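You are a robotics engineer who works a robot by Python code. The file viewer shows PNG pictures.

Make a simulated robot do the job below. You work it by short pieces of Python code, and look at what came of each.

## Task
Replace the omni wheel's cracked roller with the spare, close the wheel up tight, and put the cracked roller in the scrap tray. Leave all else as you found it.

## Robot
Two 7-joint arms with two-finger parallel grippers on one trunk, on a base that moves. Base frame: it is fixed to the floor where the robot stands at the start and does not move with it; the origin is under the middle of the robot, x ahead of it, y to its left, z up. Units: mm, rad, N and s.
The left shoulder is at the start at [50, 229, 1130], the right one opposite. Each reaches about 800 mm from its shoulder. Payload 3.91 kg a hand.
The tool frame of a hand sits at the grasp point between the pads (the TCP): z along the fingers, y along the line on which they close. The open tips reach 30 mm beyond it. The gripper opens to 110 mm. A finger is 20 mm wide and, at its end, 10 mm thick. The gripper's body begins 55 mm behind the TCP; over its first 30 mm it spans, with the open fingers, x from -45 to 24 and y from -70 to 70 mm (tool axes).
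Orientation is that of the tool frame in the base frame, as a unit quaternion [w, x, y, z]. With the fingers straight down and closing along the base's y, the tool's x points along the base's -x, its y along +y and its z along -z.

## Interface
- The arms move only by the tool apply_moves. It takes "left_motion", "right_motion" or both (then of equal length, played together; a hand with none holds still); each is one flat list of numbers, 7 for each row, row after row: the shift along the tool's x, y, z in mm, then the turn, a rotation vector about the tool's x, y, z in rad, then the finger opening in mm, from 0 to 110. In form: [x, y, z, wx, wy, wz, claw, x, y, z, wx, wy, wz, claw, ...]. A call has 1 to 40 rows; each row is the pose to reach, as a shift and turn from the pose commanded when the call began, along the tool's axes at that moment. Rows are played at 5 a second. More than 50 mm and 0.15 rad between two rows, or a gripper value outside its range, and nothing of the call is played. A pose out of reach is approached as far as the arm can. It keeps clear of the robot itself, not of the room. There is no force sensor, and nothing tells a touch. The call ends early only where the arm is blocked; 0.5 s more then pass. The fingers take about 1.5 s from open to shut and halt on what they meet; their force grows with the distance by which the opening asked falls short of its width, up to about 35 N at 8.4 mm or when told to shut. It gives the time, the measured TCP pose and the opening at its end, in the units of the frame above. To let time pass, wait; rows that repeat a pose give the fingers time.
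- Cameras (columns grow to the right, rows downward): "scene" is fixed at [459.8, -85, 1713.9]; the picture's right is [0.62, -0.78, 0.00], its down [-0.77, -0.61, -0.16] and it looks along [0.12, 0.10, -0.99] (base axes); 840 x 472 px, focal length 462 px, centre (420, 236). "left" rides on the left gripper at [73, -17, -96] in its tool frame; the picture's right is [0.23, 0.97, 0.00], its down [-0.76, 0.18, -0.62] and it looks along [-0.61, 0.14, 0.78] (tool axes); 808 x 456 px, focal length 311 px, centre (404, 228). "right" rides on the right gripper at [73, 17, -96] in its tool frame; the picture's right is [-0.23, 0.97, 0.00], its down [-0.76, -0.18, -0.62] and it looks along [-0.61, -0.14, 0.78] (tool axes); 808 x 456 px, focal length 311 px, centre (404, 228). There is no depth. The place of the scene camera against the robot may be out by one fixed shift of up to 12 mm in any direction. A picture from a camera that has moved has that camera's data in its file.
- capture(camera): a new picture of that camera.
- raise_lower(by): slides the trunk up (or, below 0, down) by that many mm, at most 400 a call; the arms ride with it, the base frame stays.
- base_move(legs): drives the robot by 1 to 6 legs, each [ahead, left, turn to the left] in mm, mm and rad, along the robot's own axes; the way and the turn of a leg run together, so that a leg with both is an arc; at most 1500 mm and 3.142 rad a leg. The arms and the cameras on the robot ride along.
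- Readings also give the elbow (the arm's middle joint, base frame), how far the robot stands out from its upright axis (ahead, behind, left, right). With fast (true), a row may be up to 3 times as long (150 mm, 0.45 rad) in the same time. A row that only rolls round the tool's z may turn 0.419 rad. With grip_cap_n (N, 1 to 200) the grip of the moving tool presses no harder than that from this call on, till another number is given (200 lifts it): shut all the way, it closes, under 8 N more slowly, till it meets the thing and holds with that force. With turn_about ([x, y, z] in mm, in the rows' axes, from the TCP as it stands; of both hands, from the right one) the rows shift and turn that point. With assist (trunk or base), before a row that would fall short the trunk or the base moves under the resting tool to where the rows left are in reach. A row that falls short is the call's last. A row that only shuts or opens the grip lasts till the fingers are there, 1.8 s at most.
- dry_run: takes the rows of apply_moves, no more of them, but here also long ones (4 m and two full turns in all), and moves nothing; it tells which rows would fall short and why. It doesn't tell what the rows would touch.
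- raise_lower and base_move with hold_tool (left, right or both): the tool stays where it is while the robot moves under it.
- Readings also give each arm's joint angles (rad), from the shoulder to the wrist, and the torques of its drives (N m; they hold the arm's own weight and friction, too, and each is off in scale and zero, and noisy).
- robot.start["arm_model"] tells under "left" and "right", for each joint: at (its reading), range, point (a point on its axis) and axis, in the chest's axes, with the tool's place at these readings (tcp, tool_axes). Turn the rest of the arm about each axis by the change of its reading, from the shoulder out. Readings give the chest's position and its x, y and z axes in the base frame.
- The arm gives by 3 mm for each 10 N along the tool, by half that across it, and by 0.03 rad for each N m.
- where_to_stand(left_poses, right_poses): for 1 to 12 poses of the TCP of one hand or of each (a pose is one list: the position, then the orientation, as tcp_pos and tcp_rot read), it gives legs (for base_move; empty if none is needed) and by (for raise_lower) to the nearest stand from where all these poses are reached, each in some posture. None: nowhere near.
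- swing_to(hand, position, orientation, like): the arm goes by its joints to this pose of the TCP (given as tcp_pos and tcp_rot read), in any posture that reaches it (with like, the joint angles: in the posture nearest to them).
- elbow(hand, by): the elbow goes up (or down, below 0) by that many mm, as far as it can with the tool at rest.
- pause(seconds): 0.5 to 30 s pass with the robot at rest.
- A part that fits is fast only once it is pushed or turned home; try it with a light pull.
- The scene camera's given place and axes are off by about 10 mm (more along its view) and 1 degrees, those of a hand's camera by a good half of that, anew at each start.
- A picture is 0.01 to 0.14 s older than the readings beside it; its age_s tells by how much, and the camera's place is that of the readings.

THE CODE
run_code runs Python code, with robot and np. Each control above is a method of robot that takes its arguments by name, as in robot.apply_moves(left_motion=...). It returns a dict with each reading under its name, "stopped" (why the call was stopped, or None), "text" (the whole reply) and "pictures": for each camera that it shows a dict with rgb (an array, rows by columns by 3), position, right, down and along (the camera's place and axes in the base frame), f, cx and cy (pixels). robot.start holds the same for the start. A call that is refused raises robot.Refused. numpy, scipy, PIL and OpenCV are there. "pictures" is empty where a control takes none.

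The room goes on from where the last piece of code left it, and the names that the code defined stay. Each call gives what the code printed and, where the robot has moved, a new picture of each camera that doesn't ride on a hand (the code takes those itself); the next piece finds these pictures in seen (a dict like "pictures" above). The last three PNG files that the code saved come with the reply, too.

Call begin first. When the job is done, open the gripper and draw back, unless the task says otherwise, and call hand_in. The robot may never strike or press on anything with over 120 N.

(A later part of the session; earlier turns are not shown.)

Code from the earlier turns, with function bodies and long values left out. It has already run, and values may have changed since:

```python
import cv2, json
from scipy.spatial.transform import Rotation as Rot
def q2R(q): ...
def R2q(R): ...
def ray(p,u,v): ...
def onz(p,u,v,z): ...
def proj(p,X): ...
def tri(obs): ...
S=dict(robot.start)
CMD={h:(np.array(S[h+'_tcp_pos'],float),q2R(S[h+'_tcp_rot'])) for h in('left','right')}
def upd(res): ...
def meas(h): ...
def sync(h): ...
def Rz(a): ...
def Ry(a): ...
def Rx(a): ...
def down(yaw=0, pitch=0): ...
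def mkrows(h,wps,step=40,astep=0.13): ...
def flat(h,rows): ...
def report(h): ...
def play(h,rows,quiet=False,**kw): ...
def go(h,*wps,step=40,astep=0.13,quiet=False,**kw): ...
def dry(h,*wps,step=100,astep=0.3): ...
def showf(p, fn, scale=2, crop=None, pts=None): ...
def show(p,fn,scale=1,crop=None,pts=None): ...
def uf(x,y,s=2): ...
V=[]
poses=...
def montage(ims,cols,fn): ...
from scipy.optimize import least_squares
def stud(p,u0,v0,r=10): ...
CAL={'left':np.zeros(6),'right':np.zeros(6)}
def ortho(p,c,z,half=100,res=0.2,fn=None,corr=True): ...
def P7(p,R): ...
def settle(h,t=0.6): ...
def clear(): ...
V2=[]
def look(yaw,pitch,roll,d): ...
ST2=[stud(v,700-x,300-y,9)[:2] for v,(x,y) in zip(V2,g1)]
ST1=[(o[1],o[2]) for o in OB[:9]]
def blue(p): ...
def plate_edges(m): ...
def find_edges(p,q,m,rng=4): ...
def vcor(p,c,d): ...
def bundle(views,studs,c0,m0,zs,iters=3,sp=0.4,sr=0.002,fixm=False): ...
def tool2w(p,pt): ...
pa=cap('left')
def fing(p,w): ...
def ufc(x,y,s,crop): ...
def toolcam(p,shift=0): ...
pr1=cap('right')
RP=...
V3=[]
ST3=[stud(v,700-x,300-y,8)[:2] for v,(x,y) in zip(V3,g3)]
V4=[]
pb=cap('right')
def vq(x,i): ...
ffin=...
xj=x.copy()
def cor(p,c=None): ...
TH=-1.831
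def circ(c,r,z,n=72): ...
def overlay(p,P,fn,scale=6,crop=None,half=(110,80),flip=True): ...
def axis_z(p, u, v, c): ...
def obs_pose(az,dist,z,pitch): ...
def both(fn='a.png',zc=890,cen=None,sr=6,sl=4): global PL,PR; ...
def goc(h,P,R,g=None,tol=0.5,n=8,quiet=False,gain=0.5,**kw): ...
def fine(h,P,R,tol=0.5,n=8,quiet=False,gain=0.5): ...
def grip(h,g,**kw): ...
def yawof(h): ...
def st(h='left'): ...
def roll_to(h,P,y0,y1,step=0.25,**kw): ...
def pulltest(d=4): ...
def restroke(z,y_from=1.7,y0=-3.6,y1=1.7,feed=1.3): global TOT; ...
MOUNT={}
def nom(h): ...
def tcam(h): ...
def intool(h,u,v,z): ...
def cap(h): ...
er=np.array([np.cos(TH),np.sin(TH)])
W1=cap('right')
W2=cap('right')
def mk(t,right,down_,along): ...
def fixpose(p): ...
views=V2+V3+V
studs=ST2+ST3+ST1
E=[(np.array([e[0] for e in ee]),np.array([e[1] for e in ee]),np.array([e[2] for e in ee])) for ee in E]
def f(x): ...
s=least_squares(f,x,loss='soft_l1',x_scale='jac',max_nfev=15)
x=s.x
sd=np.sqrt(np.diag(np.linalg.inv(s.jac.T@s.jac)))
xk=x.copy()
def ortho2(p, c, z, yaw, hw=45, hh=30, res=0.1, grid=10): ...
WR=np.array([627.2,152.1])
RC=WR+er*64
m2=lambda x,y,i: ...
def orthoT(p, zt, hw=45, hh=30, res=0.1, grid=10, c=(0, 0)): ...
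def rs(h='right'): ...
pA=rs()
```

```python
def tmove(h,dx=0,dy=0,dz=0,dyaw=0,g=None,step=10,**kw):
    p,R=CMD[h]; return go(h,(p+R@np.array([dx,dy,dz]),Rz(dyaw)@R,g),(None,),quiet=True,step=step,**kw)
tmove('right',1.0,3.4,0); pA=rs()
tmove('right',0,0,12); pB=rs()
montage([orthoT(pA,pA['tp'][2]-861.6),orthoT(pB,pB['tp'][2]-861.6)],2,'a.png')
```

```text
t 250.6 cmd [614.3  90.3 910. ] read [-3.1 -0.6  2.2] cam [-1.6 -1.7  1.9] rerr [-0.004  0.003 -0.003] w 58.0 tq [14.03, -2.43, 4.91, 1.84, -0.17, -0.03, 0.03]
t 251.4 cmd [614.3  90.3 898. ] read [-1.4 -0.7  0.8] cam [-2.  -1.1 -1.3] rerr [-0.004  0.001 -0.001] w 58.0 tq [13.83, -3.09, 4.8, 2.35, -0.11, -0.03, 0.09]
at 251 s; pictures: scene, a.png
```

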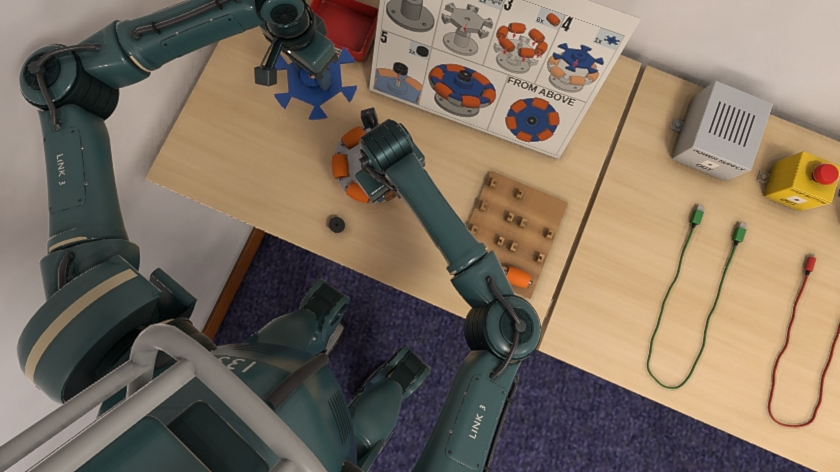

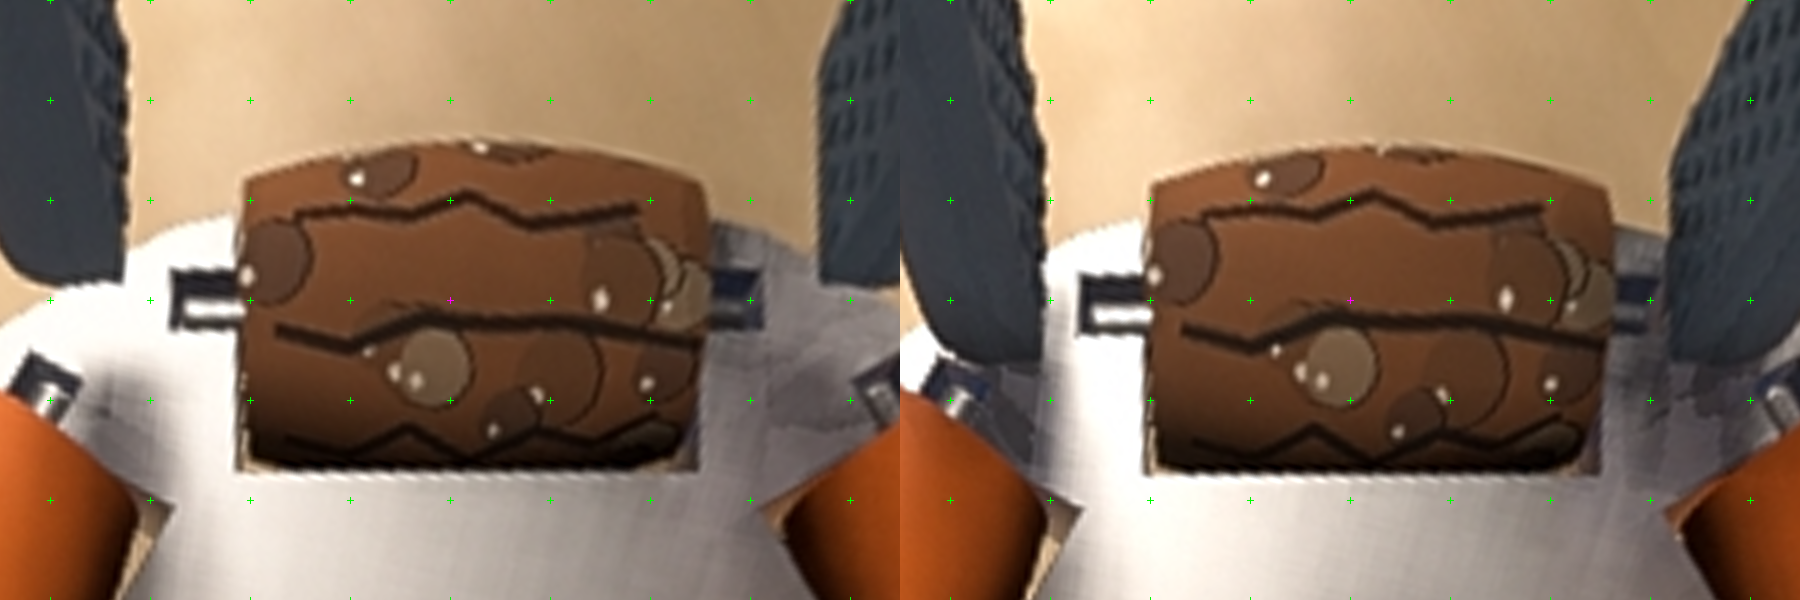

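```python
tmove('right',0,-1.5,3); pA=rs()
tmove('right',0,0,3.5); pB=rs()
montage([orthoT(pA,CMD['right'][0][2]+3.5-861.6),orthoT(pB,CMD['right'][0][2]-861.6)],2,'a.png')
showf(pB,'b.png',5,(270,60,570,280))
```

```text
t 251.9 cmd [612.8  90.7 895. ] read [-1.8  1.2  1.3] cam [-2.  -0.5 -0. ] rerr [-0.004  0.003 -0.004] w 58.0 tq [13.74, -2.31, 4.85, 2.63, -0.15, -0.01, 0.15]
t 252.4 cmd [612.8  90.7 891.5] read [-0.5 -0.   1.6] cam [-0.9 -0.6  0.8] rerr [-0.004  0.002 -0.002] w 58.0 tq [13.84, -2.36, 5.09, 2.24, -0.12, -0.01, 0.06]
at 252 s; pictures: scene, a.png, b.png
```

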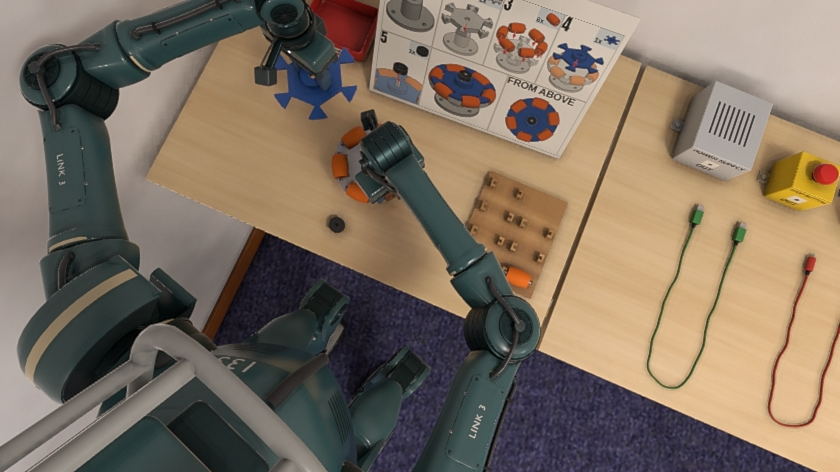

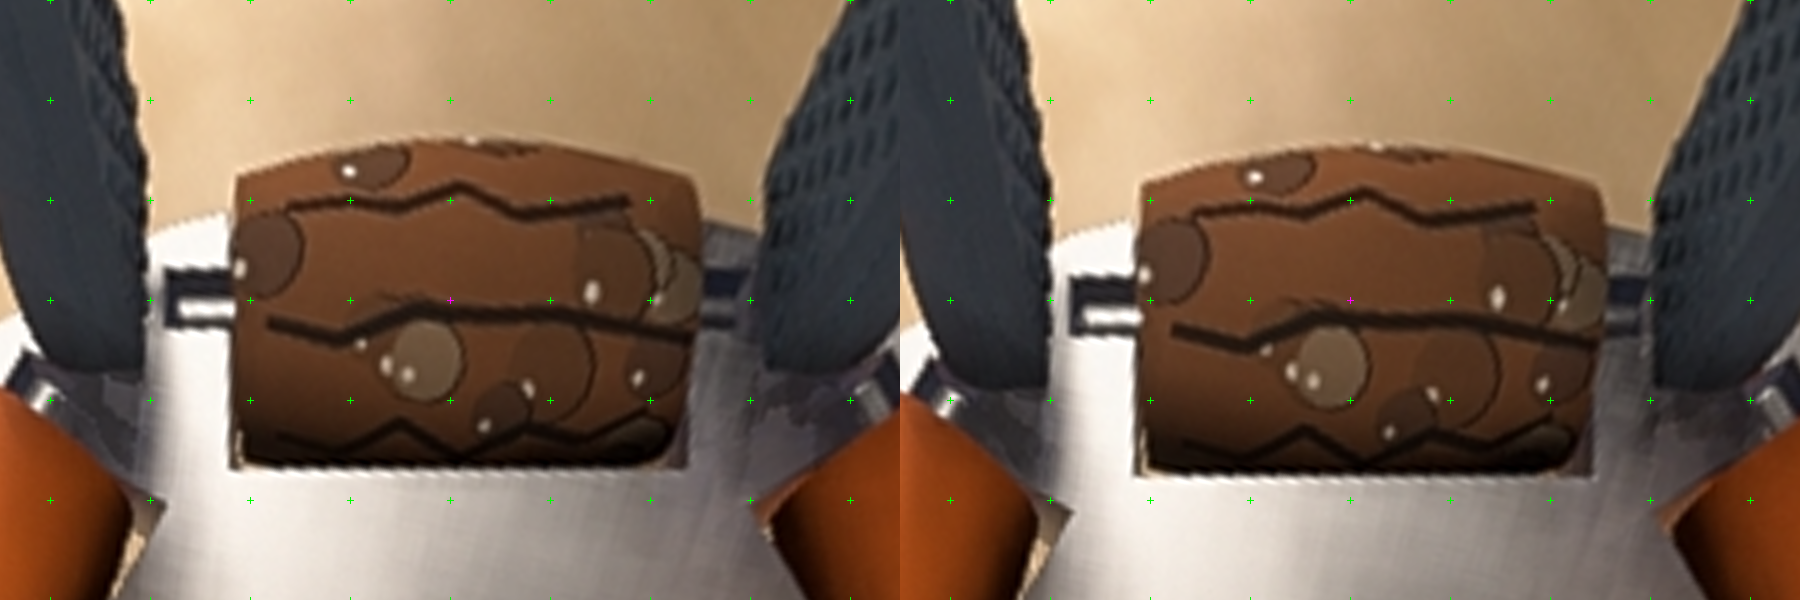

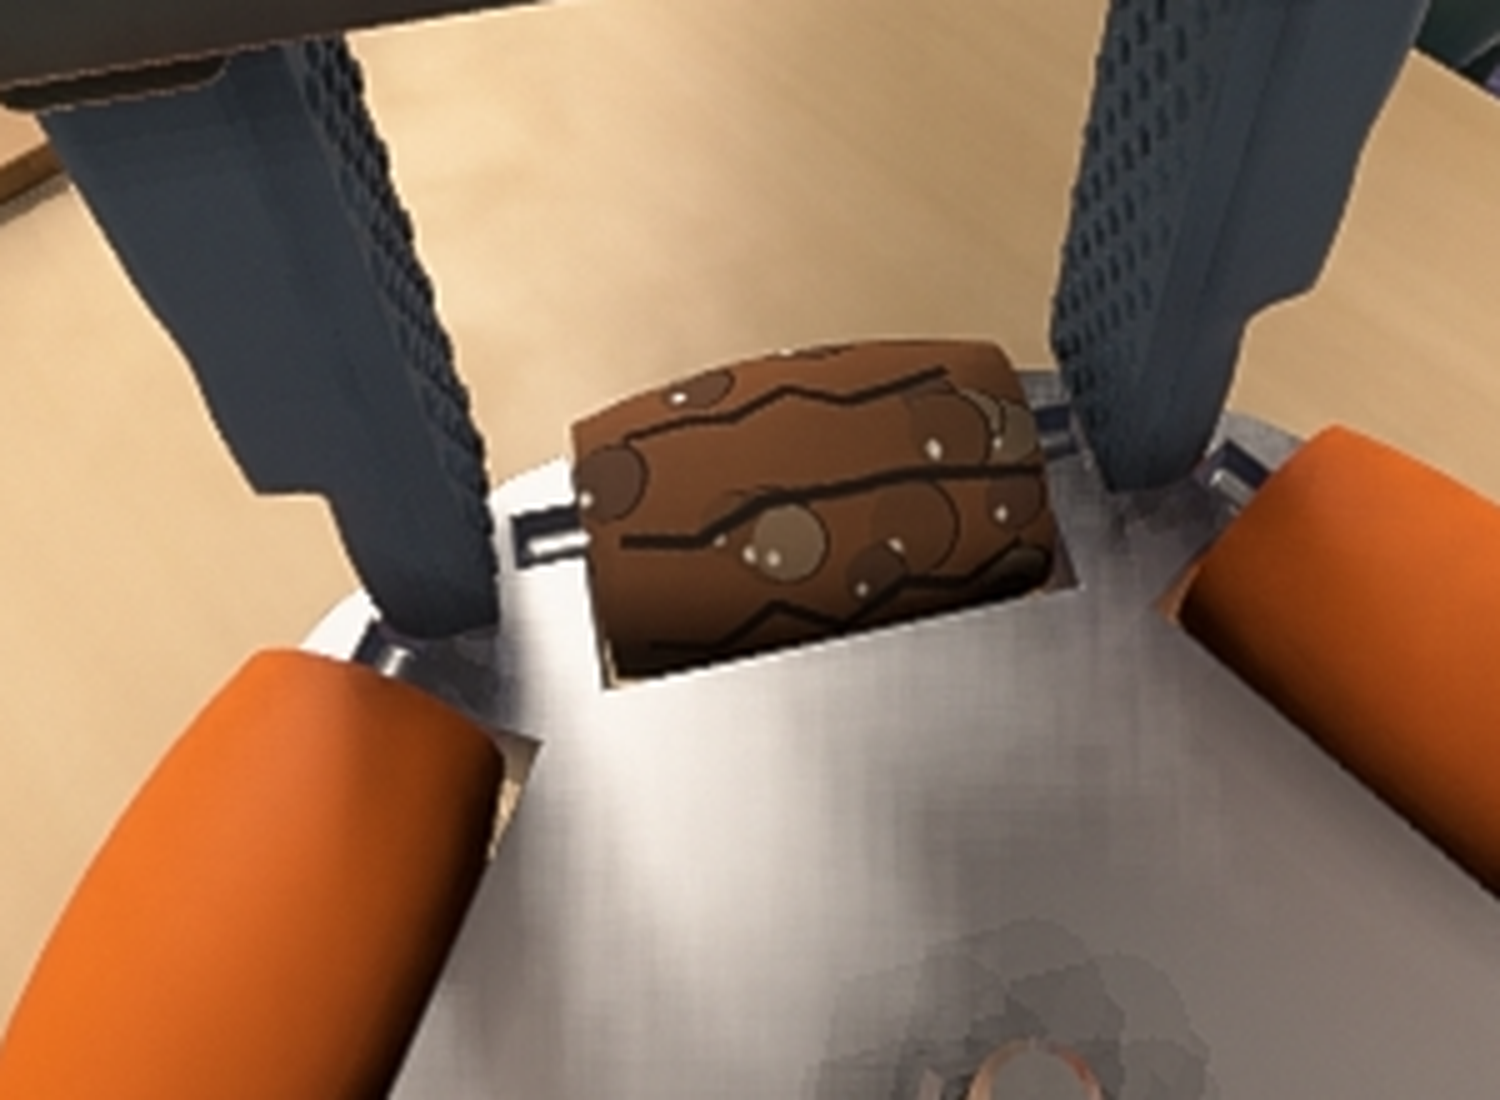

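```python
tmove('right',0.2,-1.1,1.0); pA=rs()
grip('right',0,grip_cap_n=20,quiet=True); settle('right',0.5); pB=rs()
RREF={0:pB}; RCMD=CMD['right']
tmove('right',0,0,-4); RREF[4]=rs()
tmove('right',0,0,-6); RREF[10]=rs()
montage([orthoT(p,z,grid=10) for p,z in((pA,29.3),(pB,29.3),(RREF[4],33.3),(RREF[10],39.3))],2,'a.png')
```

```text
t 253.0 cmd [611.8  91.2 890.5] read [-0.   0.7  1.9] cam [ 0.4 -1.2  0.3] rerr [-0.004  0.003 -0.002] w 58.0 tq [13.63, -3.22, 4.75, 2.01, -0.15, -0.03, 0.07]
t 254.7 cmd [611.8  91.2 890.5] read [-0.4 -0.5  2.5] cam [ 0.2 -0.9  0.9] rerr [-0.002  0.001 -0.002] w 43.1 tq [14.02, -3.25, 4.97, 2.35, -0.15, -0.02, 0.08]
t 255.2 cmd [611.8  91.2 894.5] read [ 0.2 -0.3  2.3] cam [-0.4 -0.9  1.1] rerr [-0.003  0.001 -0.003] w 43.1 tq [14.42, -2.27, 5.24, 2.32, -0.09, -0.03, 0.14]
t 255.8 cmd [611.8  91.2 900.5] read [ 0.7 -0.4  1.7] cam [ 0.  -1.2  0.1] rerr [-0.001  0.001 -0.003] w 43.1 tq [15.07, -3.25, 5.31, 2.04, -0.2, 0.13, 0.14]
at 256 s; pictures: scene, a.png
```

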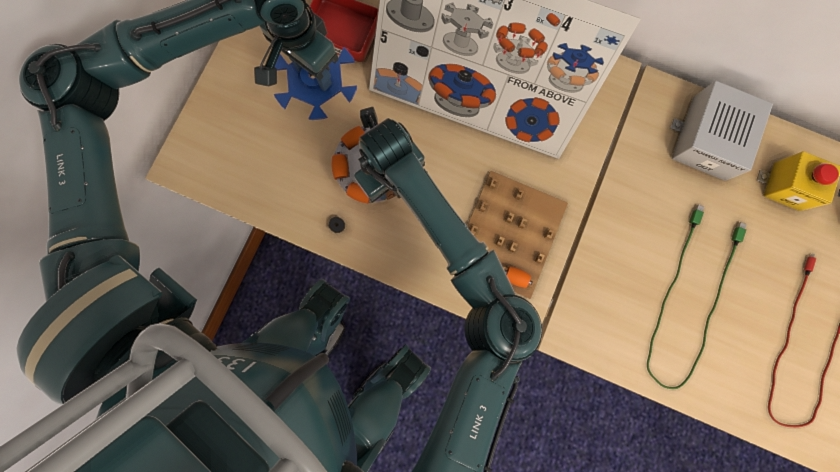

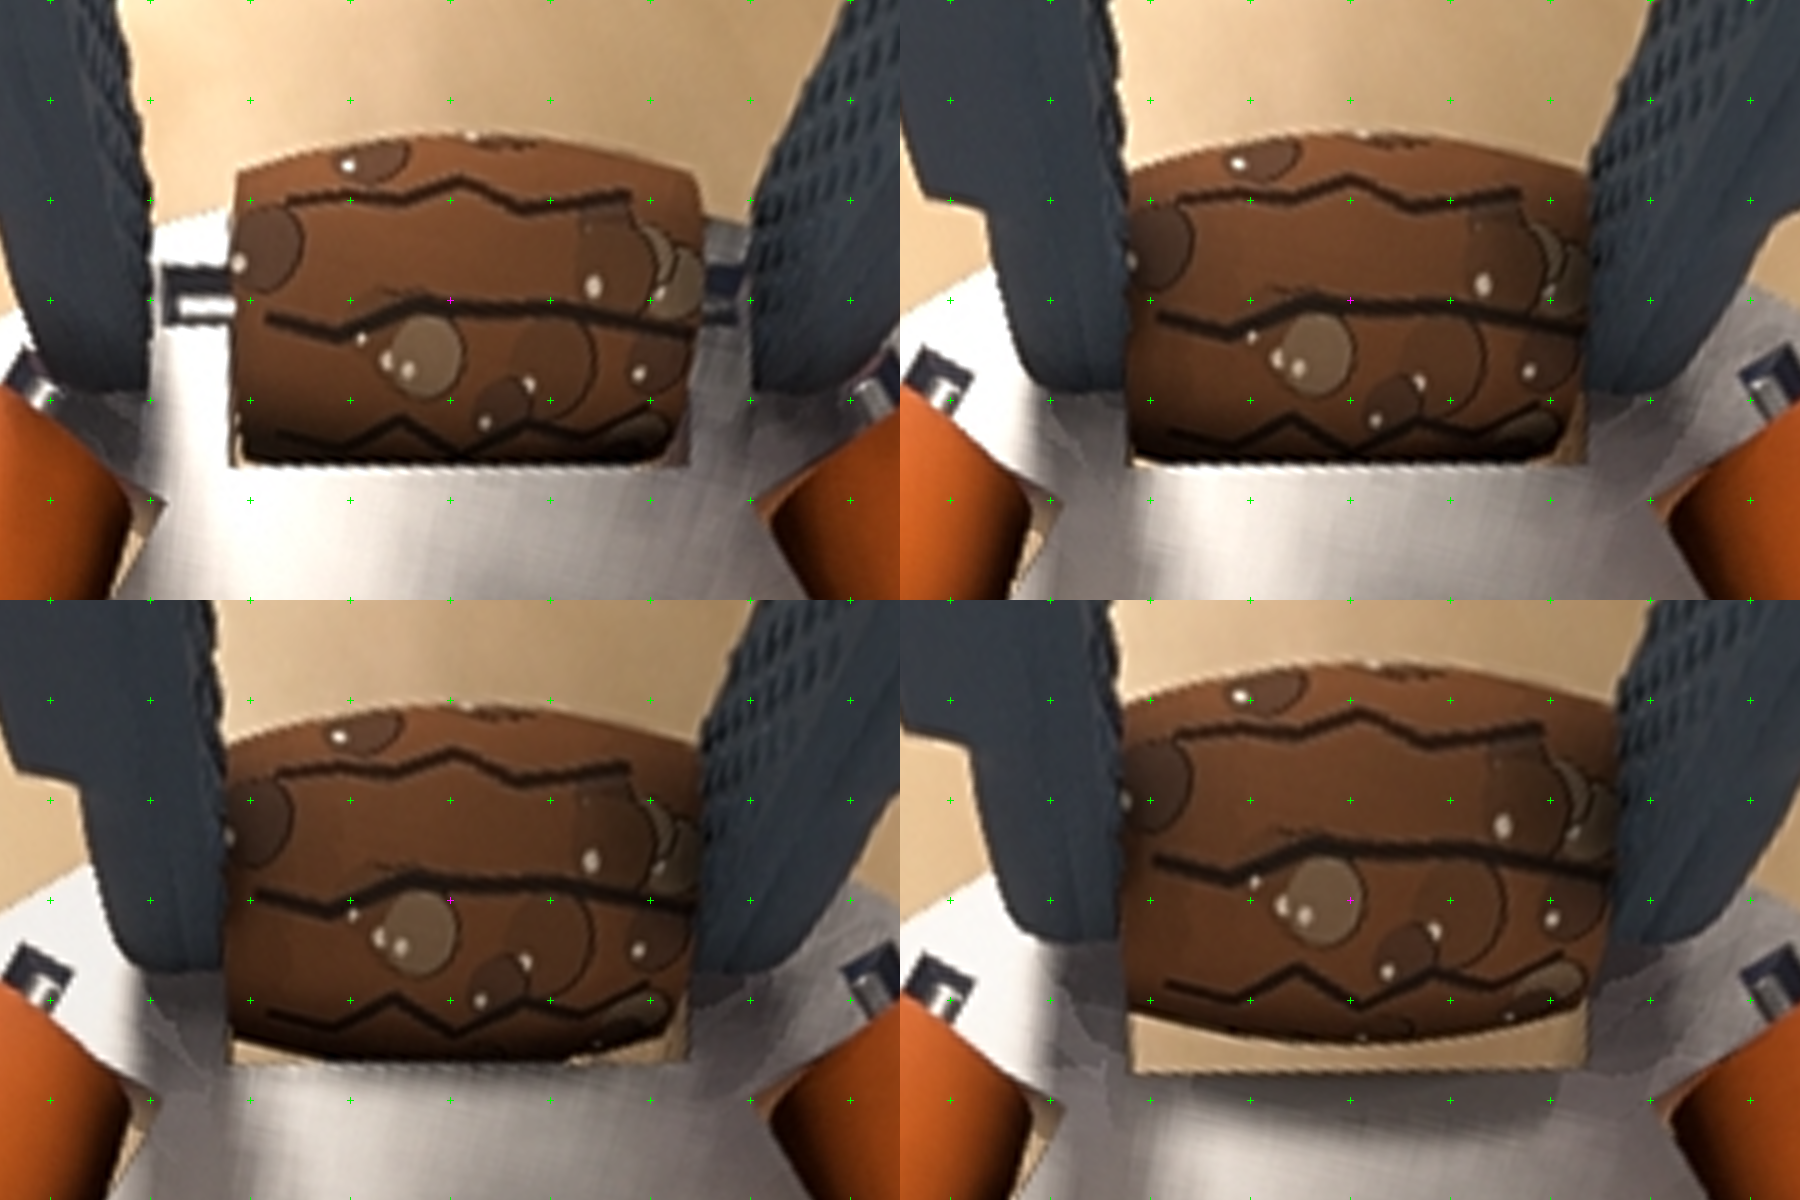

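```python
tmove('right',0,0,-8); RREF[18]=rs()
tmove('right',0,0,-12); RREF[30]=rs()
go('right',([*RC,950],),step=20,quiet=True)
pe=cap('right')
CR=np.array([609.3,-120.4]); SP=np.array([630.5,-200.9]); YR=0.255
go('right',([600,0,950],down(-0.8)),([*CR,930],down(YR)),astep=0.12,step=25)
go('right',([*CR,890],),(None,),step=20,quiet=True); pA=rs()
montage([orthoT(RREF[18],47.3,hh=40),orthoT(RREF[30],59.3,hh=40),orthoT(pe,950-861.6,hh=40),orthoT(pA,60,hh=40)],2,'a.png')
```

```text
t 256.4 cmd [611.8  91.2 908.5] read [-0.2 -1.   1.8] cam [ 1.  -1.3  1.1] rerr [-0.002  0.001 -0.003] w 43.1 tq [14.55, -2.68, 5.38, 2.47, -0.04, 0.12, 0.13]
t 257.0 cmd [611.8  91.2 920.5] read [0.5 0.1 1.4] cam [ 0.6 -0.7 -0.6] rerr [-0.002  0.001 -0.003] w 43.1 tq [14.23, -2.15, 5.37, 2.05, -0.01, 0.13, 0.02]
right t 261.9 pos [ 609.6 -117.2  930.5] err [0.3 3.2 0.5] rerr [-0.002  0.002 -0.004] w 43.1 q [1.388, 0.524, -1.436, 1.778, -1.716, 1.646, -2.157]
t 262.8 cmd [ 609.3 -120.4  890. ] read [1.3 2.  1.7] cam [1.4 0.5 0.5] rerr [-0.004  0.001 -0.007] w 43.1 tq [13.47, -0.89, 5.72, 2.09, -0.11, 0.01, 0.16]
at 263 s; pictures: scene, a.png
```

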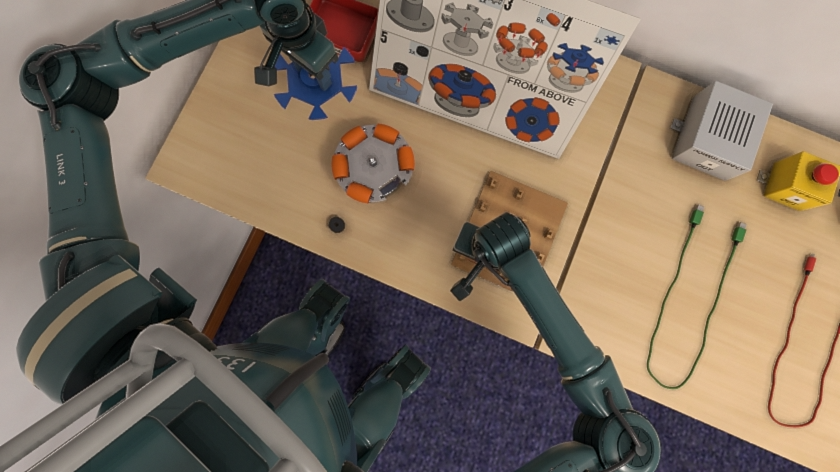

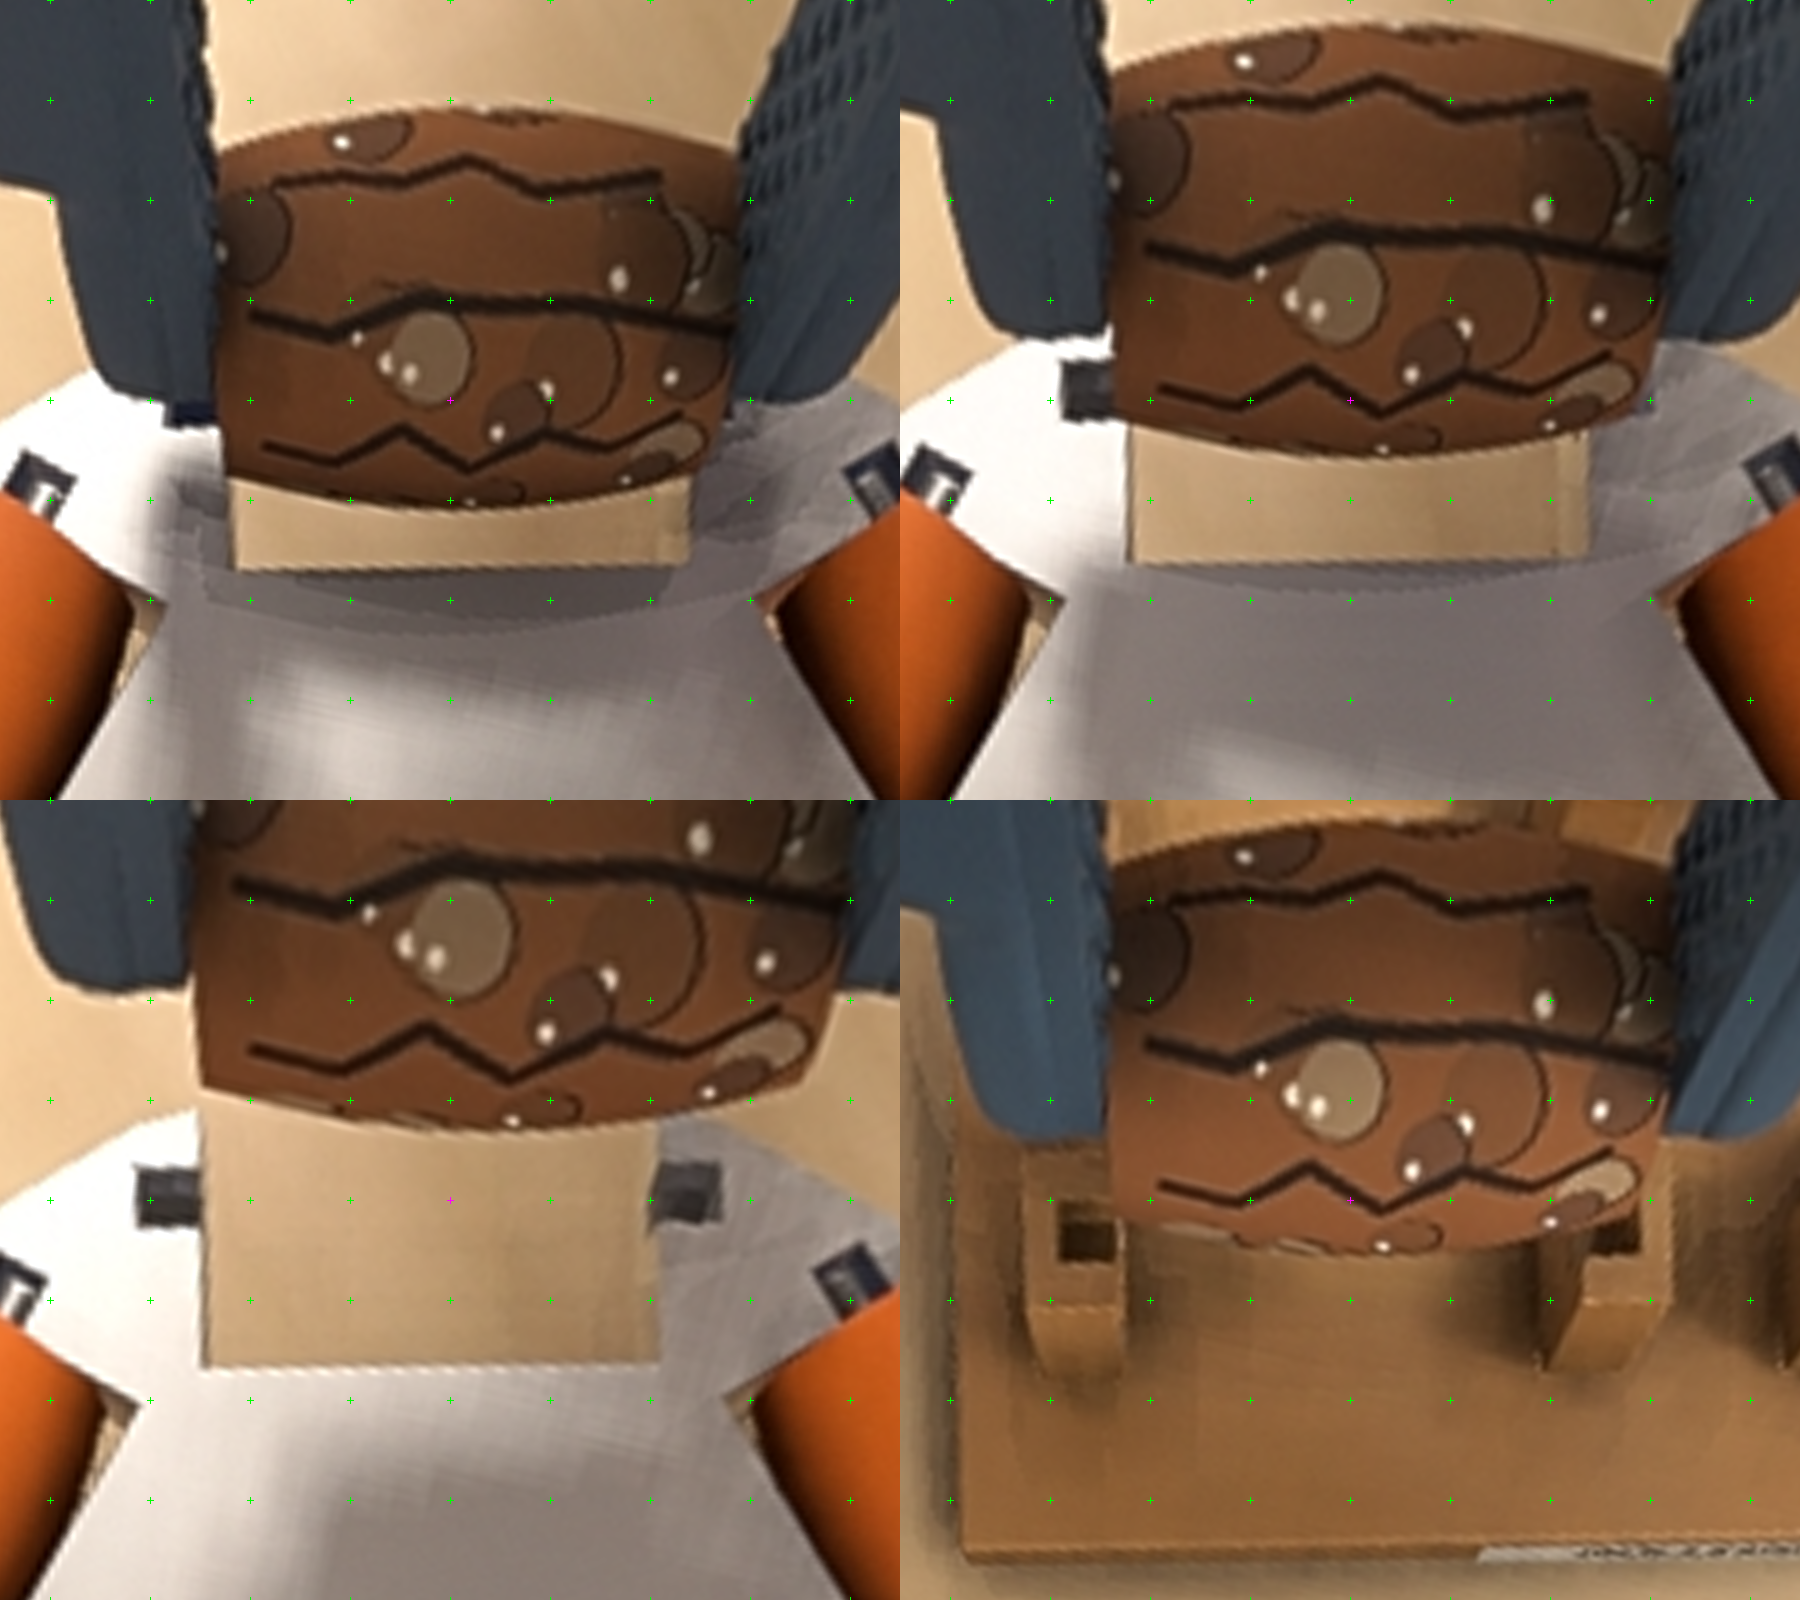

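```python
tmove('right',3.0,0.8,0); tmove('right',0,0,11); pA=rs()
montage([orthoT(pA,879+0.8-829.7,hh=35),orthoT(RREF[18],47.3,hh=35)],2,'a.png')
```

```text
t 264.3 cmd [ 606.2 -120.4  879. ] read [1.4 1.1 1.4] cam [ 0.7  1.2 -0.1] rerr [-0.002  0.003  0.001] w 43.1 tq [13.48, -0.94, 5.8, 2.14, -0.16, -0.01, 0.13]
at 264 s; pictures: scene, a.png
```

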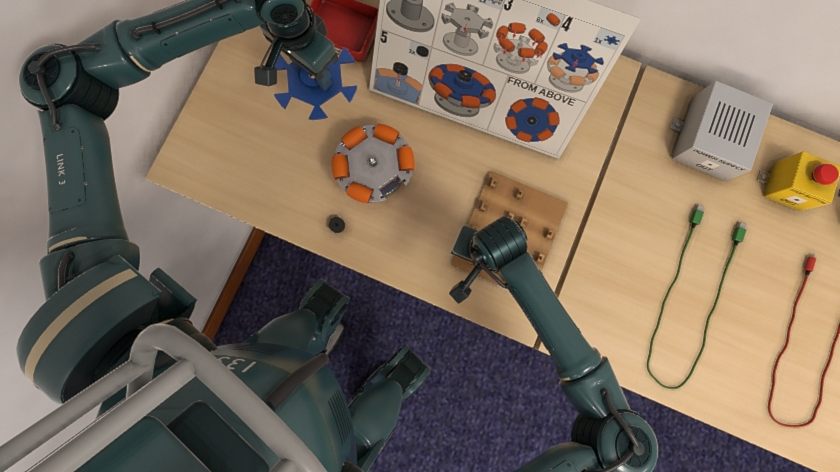

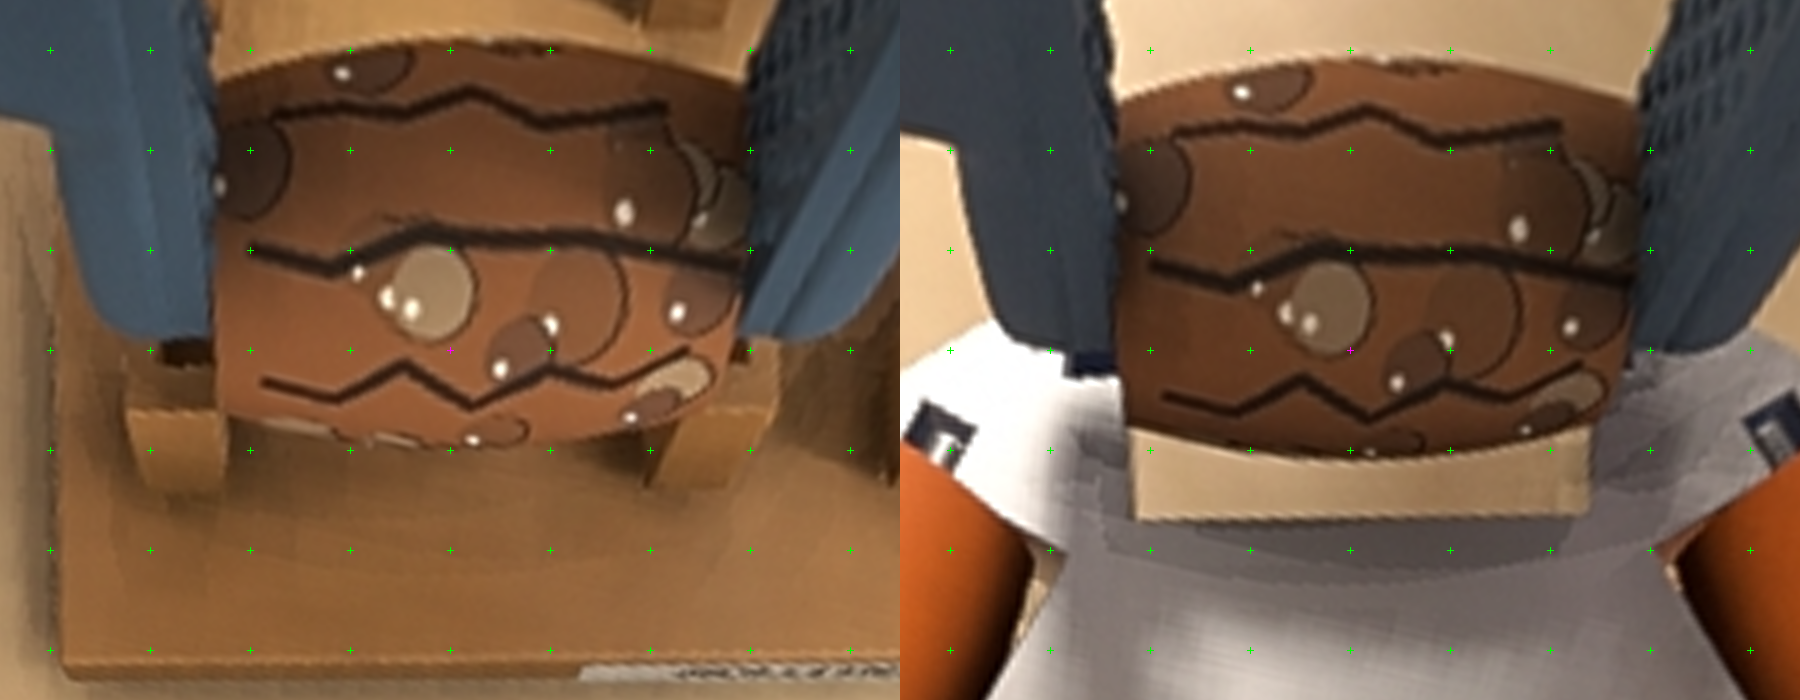

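```python
tmove('right',-0.8,0,7); pA=rs()
tmove('right',0,0,6); pB=rs()
tmove('right',0,0,4); pC=rs()
tmove('right',0,0,3); pD=rs()
montage([orthoT(p,p['cmd'][0][2]+0.8-829.7,hh=25) for p in(pA,pB,pC,pD)],2,'a.png')
```

```text
t 264.8 cmd [ 607.  -120.2  872. ] read [0.3 0.8 1.6] cam [ 1.2 -0.8  0.4] rerr [-0.005  0.     0.001] w 43.1 tq [13.39, -0.71, 5.84, 1.9, -0.14, -0.04, 0.08]
t 265.4 cmd [ 607.  -120.2  866. ] read [0.9 0.2 0.9] cam [0.3 0.1 1.2] rerr [-0.005  0.002  0.002] w 43.1 tq [13.25, -0.94, 5.68, 1.56, -0.05, 0.05, 0.06]
t 265.9 cmd [ 607.  -120.2  862. ] read [0.7 1.  2.1] cam [0.7 0.1 1.8] rerr [-0.004  0.001 -0.   ] w 43.1 tq [13.61, -0.98, 5.6, 1.69, -0.05, 0.05, 0.06]
t 266.4 cmd [ 607.  -120.2  859. ] read [0.5 1.  5. ] cam [-0.5  0.7  4.7] rerr [-0.002 -0.002  0.002] w 43.1 tq [11.03, -0.53, 3.75, 1.63, 0.1, 0.18, 0.08]
at 266 s; pictures: scene, a.png
```

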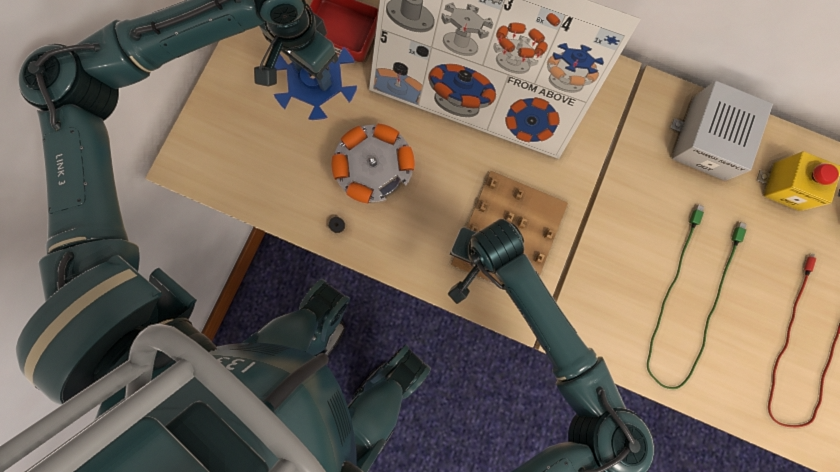

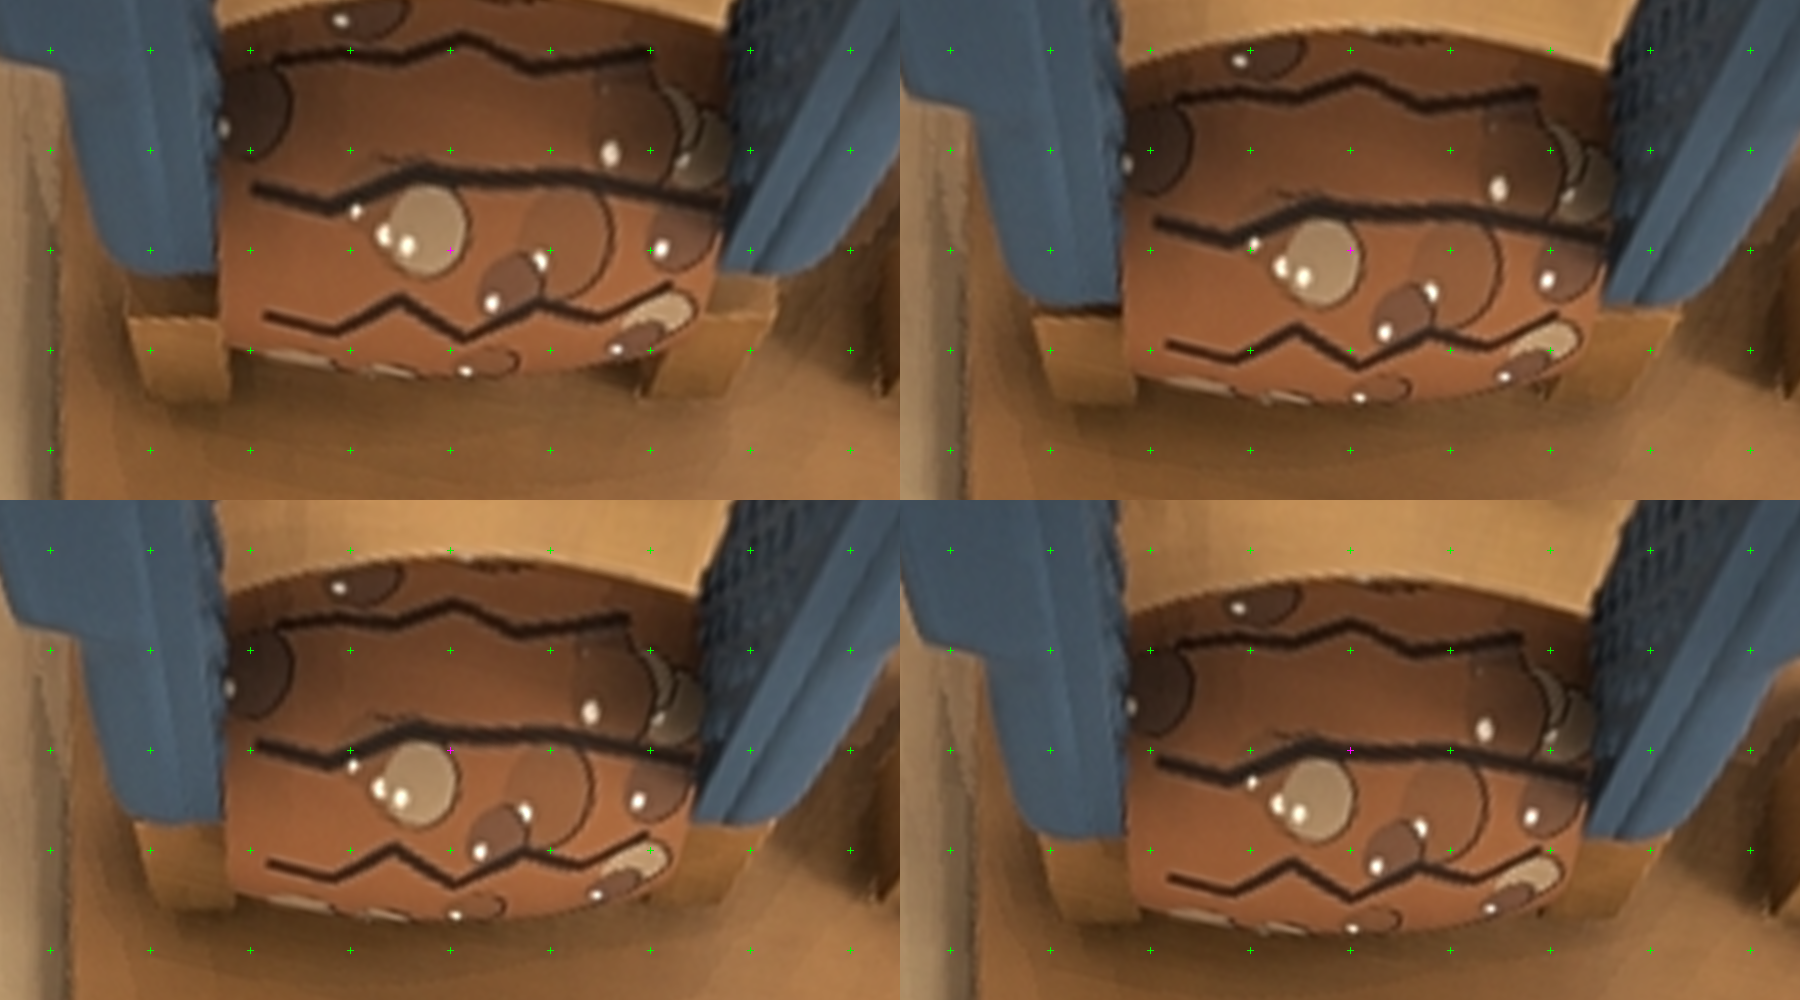

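```python
tmove('right',0,0,-3); pE=rs()
C={'+x,left':[(229,251),(1153,426),(565,756),(997,727)],'+x,right':[(259,246),(1148,390),(528,764),(1030,722)],'-x,right':[(262,274),(1207,380),(517,724),(1033,757)],'-x,left':[(233,280),(1213,414),(553,718),(1000,764)]}
for k,v in C.items(): print(k,tri([(cor(V4[i]),*m2(*v[i],i)) for i in range(4)]))
showf(V4[1],'a.png',8,(340,70,480,210))
showf(pE,'b.png',5,(270,60,570,280))
```

```text
t 266.9 cmd [ 607.  -120.2  862. ] read [0.6 0.9 2.1] cam [-0.5  0.7  1.8] rerr [-0.002 -0.     0.002] w 43.1 tq [13.04, -0.11, 5.18, 2.36, 0.23, 0.45, 0.15]
+x,left (array([ 622.143, -141.506,  831.287]), [array([-1.3,  0.9]), array([-2.1,  0.1]), array([-1.9, -0.6]), array([-0.2, -0.2])])
+x,right (array([ 624.701, -151.052,  829.525]), [array([-0.6,  0.2]), array([-1.3,  2.9]), array([-3.9, -1.3]), array([-0.7, -0.8])])
-x,right (array([ 612.26 , -154.242,  831.779]), [array([ 0.2, -2.1]), array([3.8, 4.4]), array([-2.8,  0.1]), array([ 0.6, -1.3])])
-x,left (array([ 609.918, -144.959,  832.635]), [array([-0.1, -1.3]), array([2.8, 1.1]), array([-0.1,  0.7]), array([ 1.1, -0.3])])
at 267 s; pictures: scene, a.png, b.png
```

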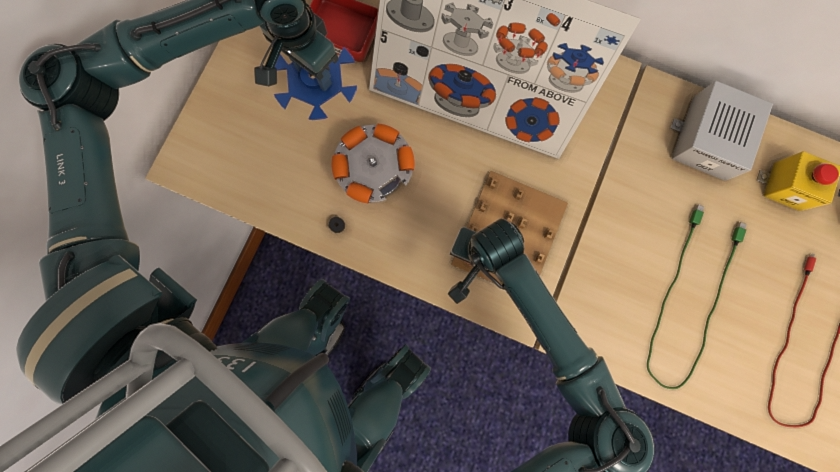

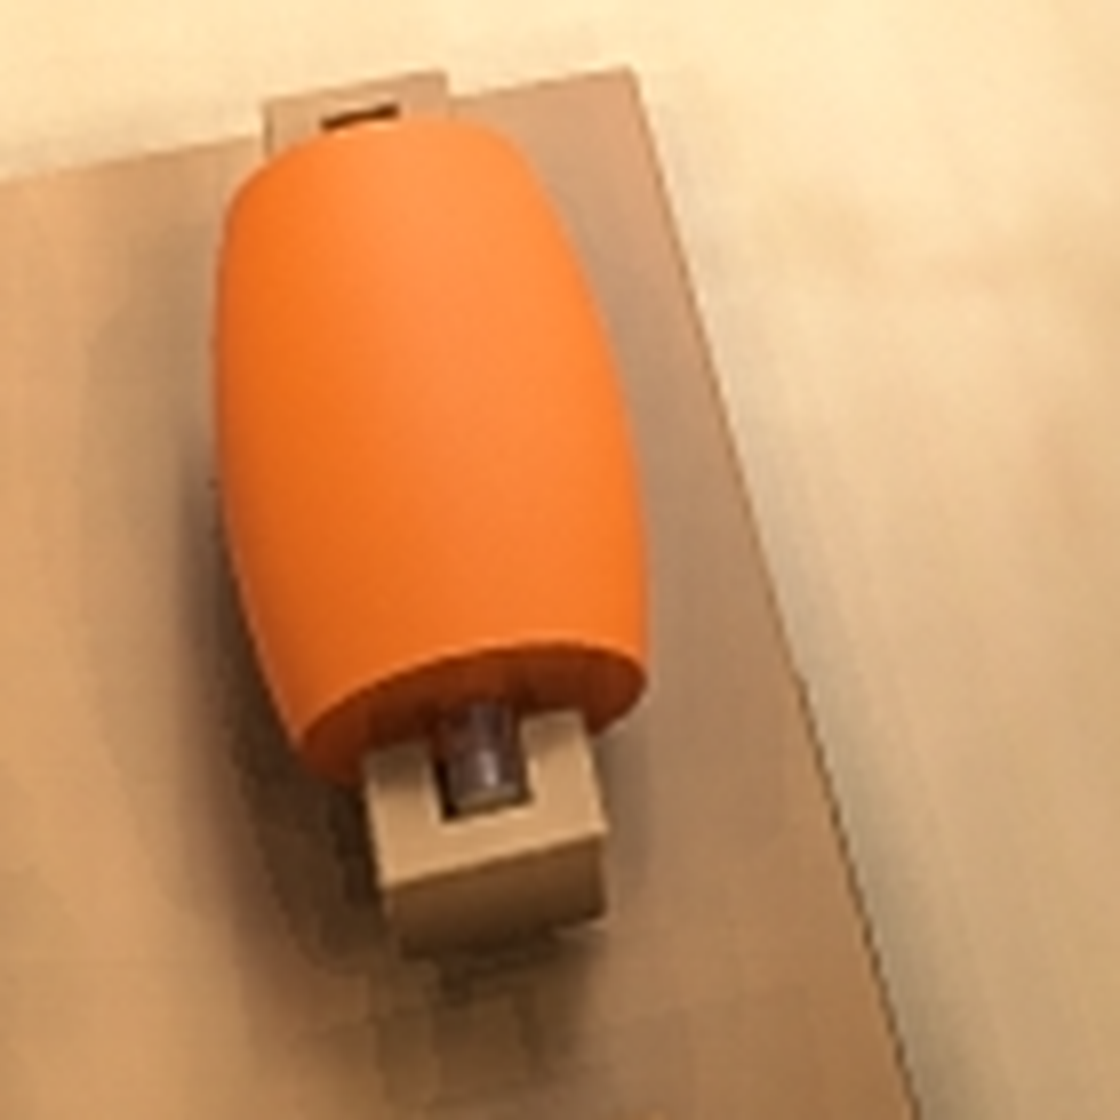

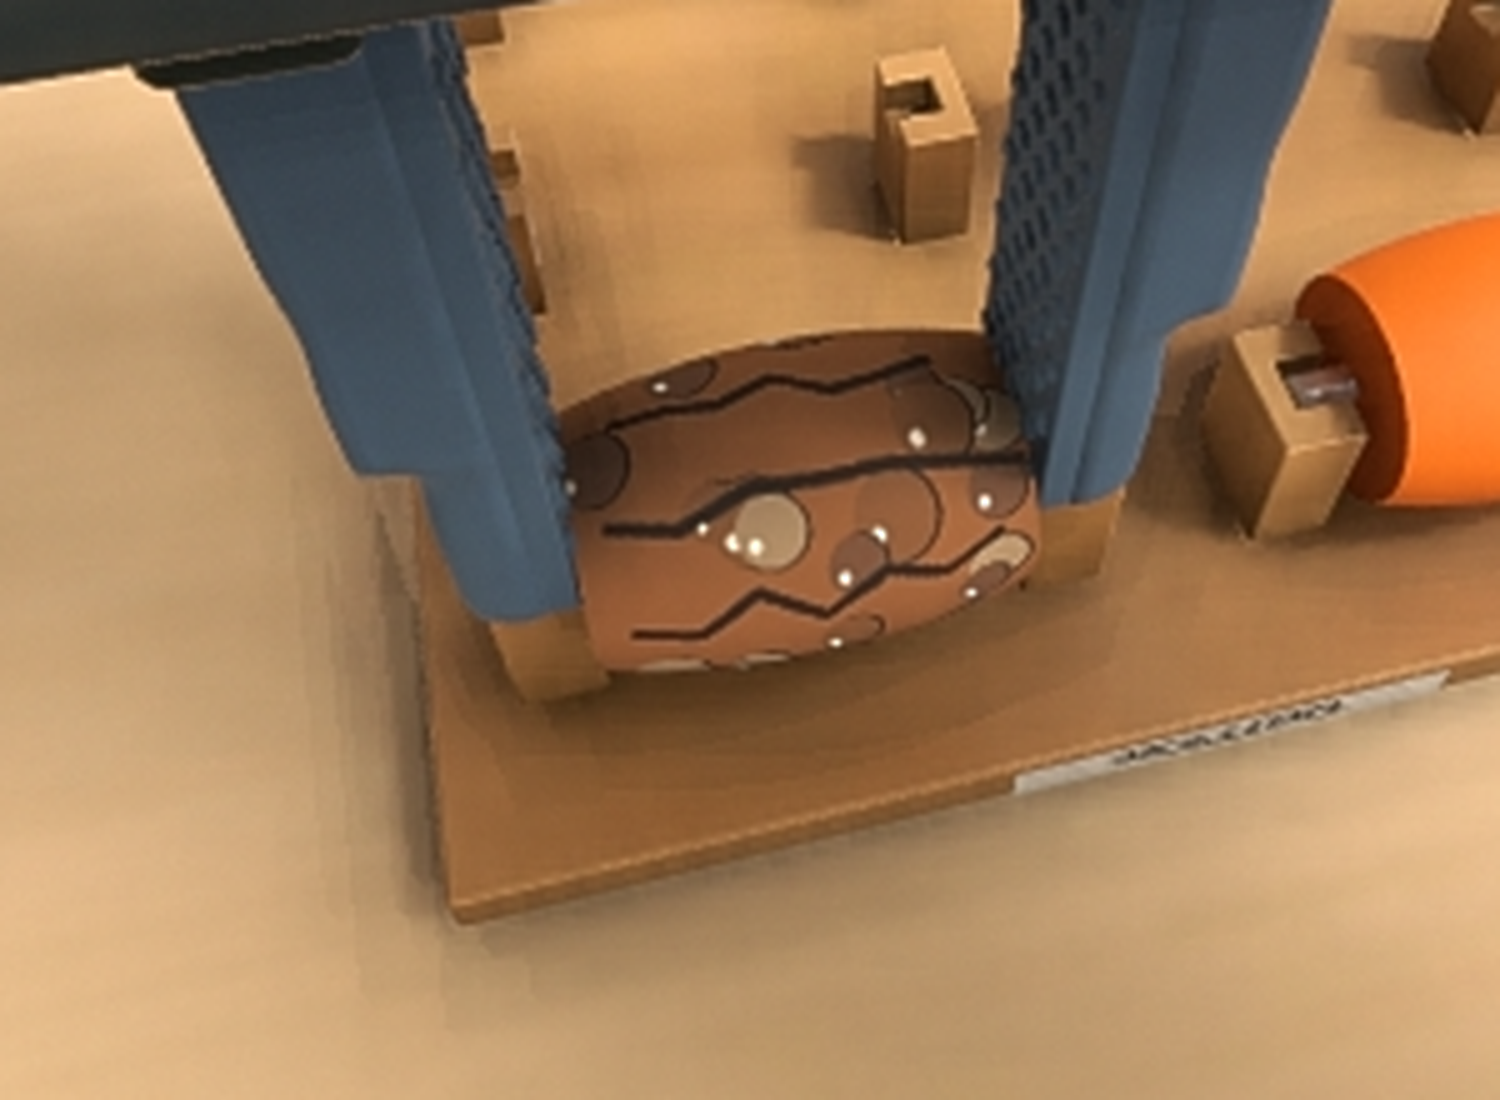

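```python
go('right',(None,None,48),(None,None,53),(None,None,60),(None,None,60),quiet=True); settle('right',0.5); pF=rs()
tmove('right',0,0,-25); pG=rs()
showf(pF,'a.png',5,(200,60,570,280)); showf(pG,'b.png',5,(200,30,570,250))
```

```text
t 269.0 cmd [ 607.  -120.2  862. ] read [-1.7  0.4  3. ] cam [-1.2 -0.1  1.3] rerr [-0.002 -0.     0.   ] w 59.9 tq [13.3, -0.74, 5.63, 2.12, -0.07, 0.06, 0.08]
t 270.0 cmd [ 607.  -120.2  887. ] read [-1.6 -1.   4. ] cam [-2.2 -1.2  1.2] rerr [-0.002 -0.001 -0.002] w 59.9 tq [13.56, -1.01, 5.76, 1.44, 0.01, 0.15, 0.04]
at 270 s; pictures: scene, a.png, b.png
```

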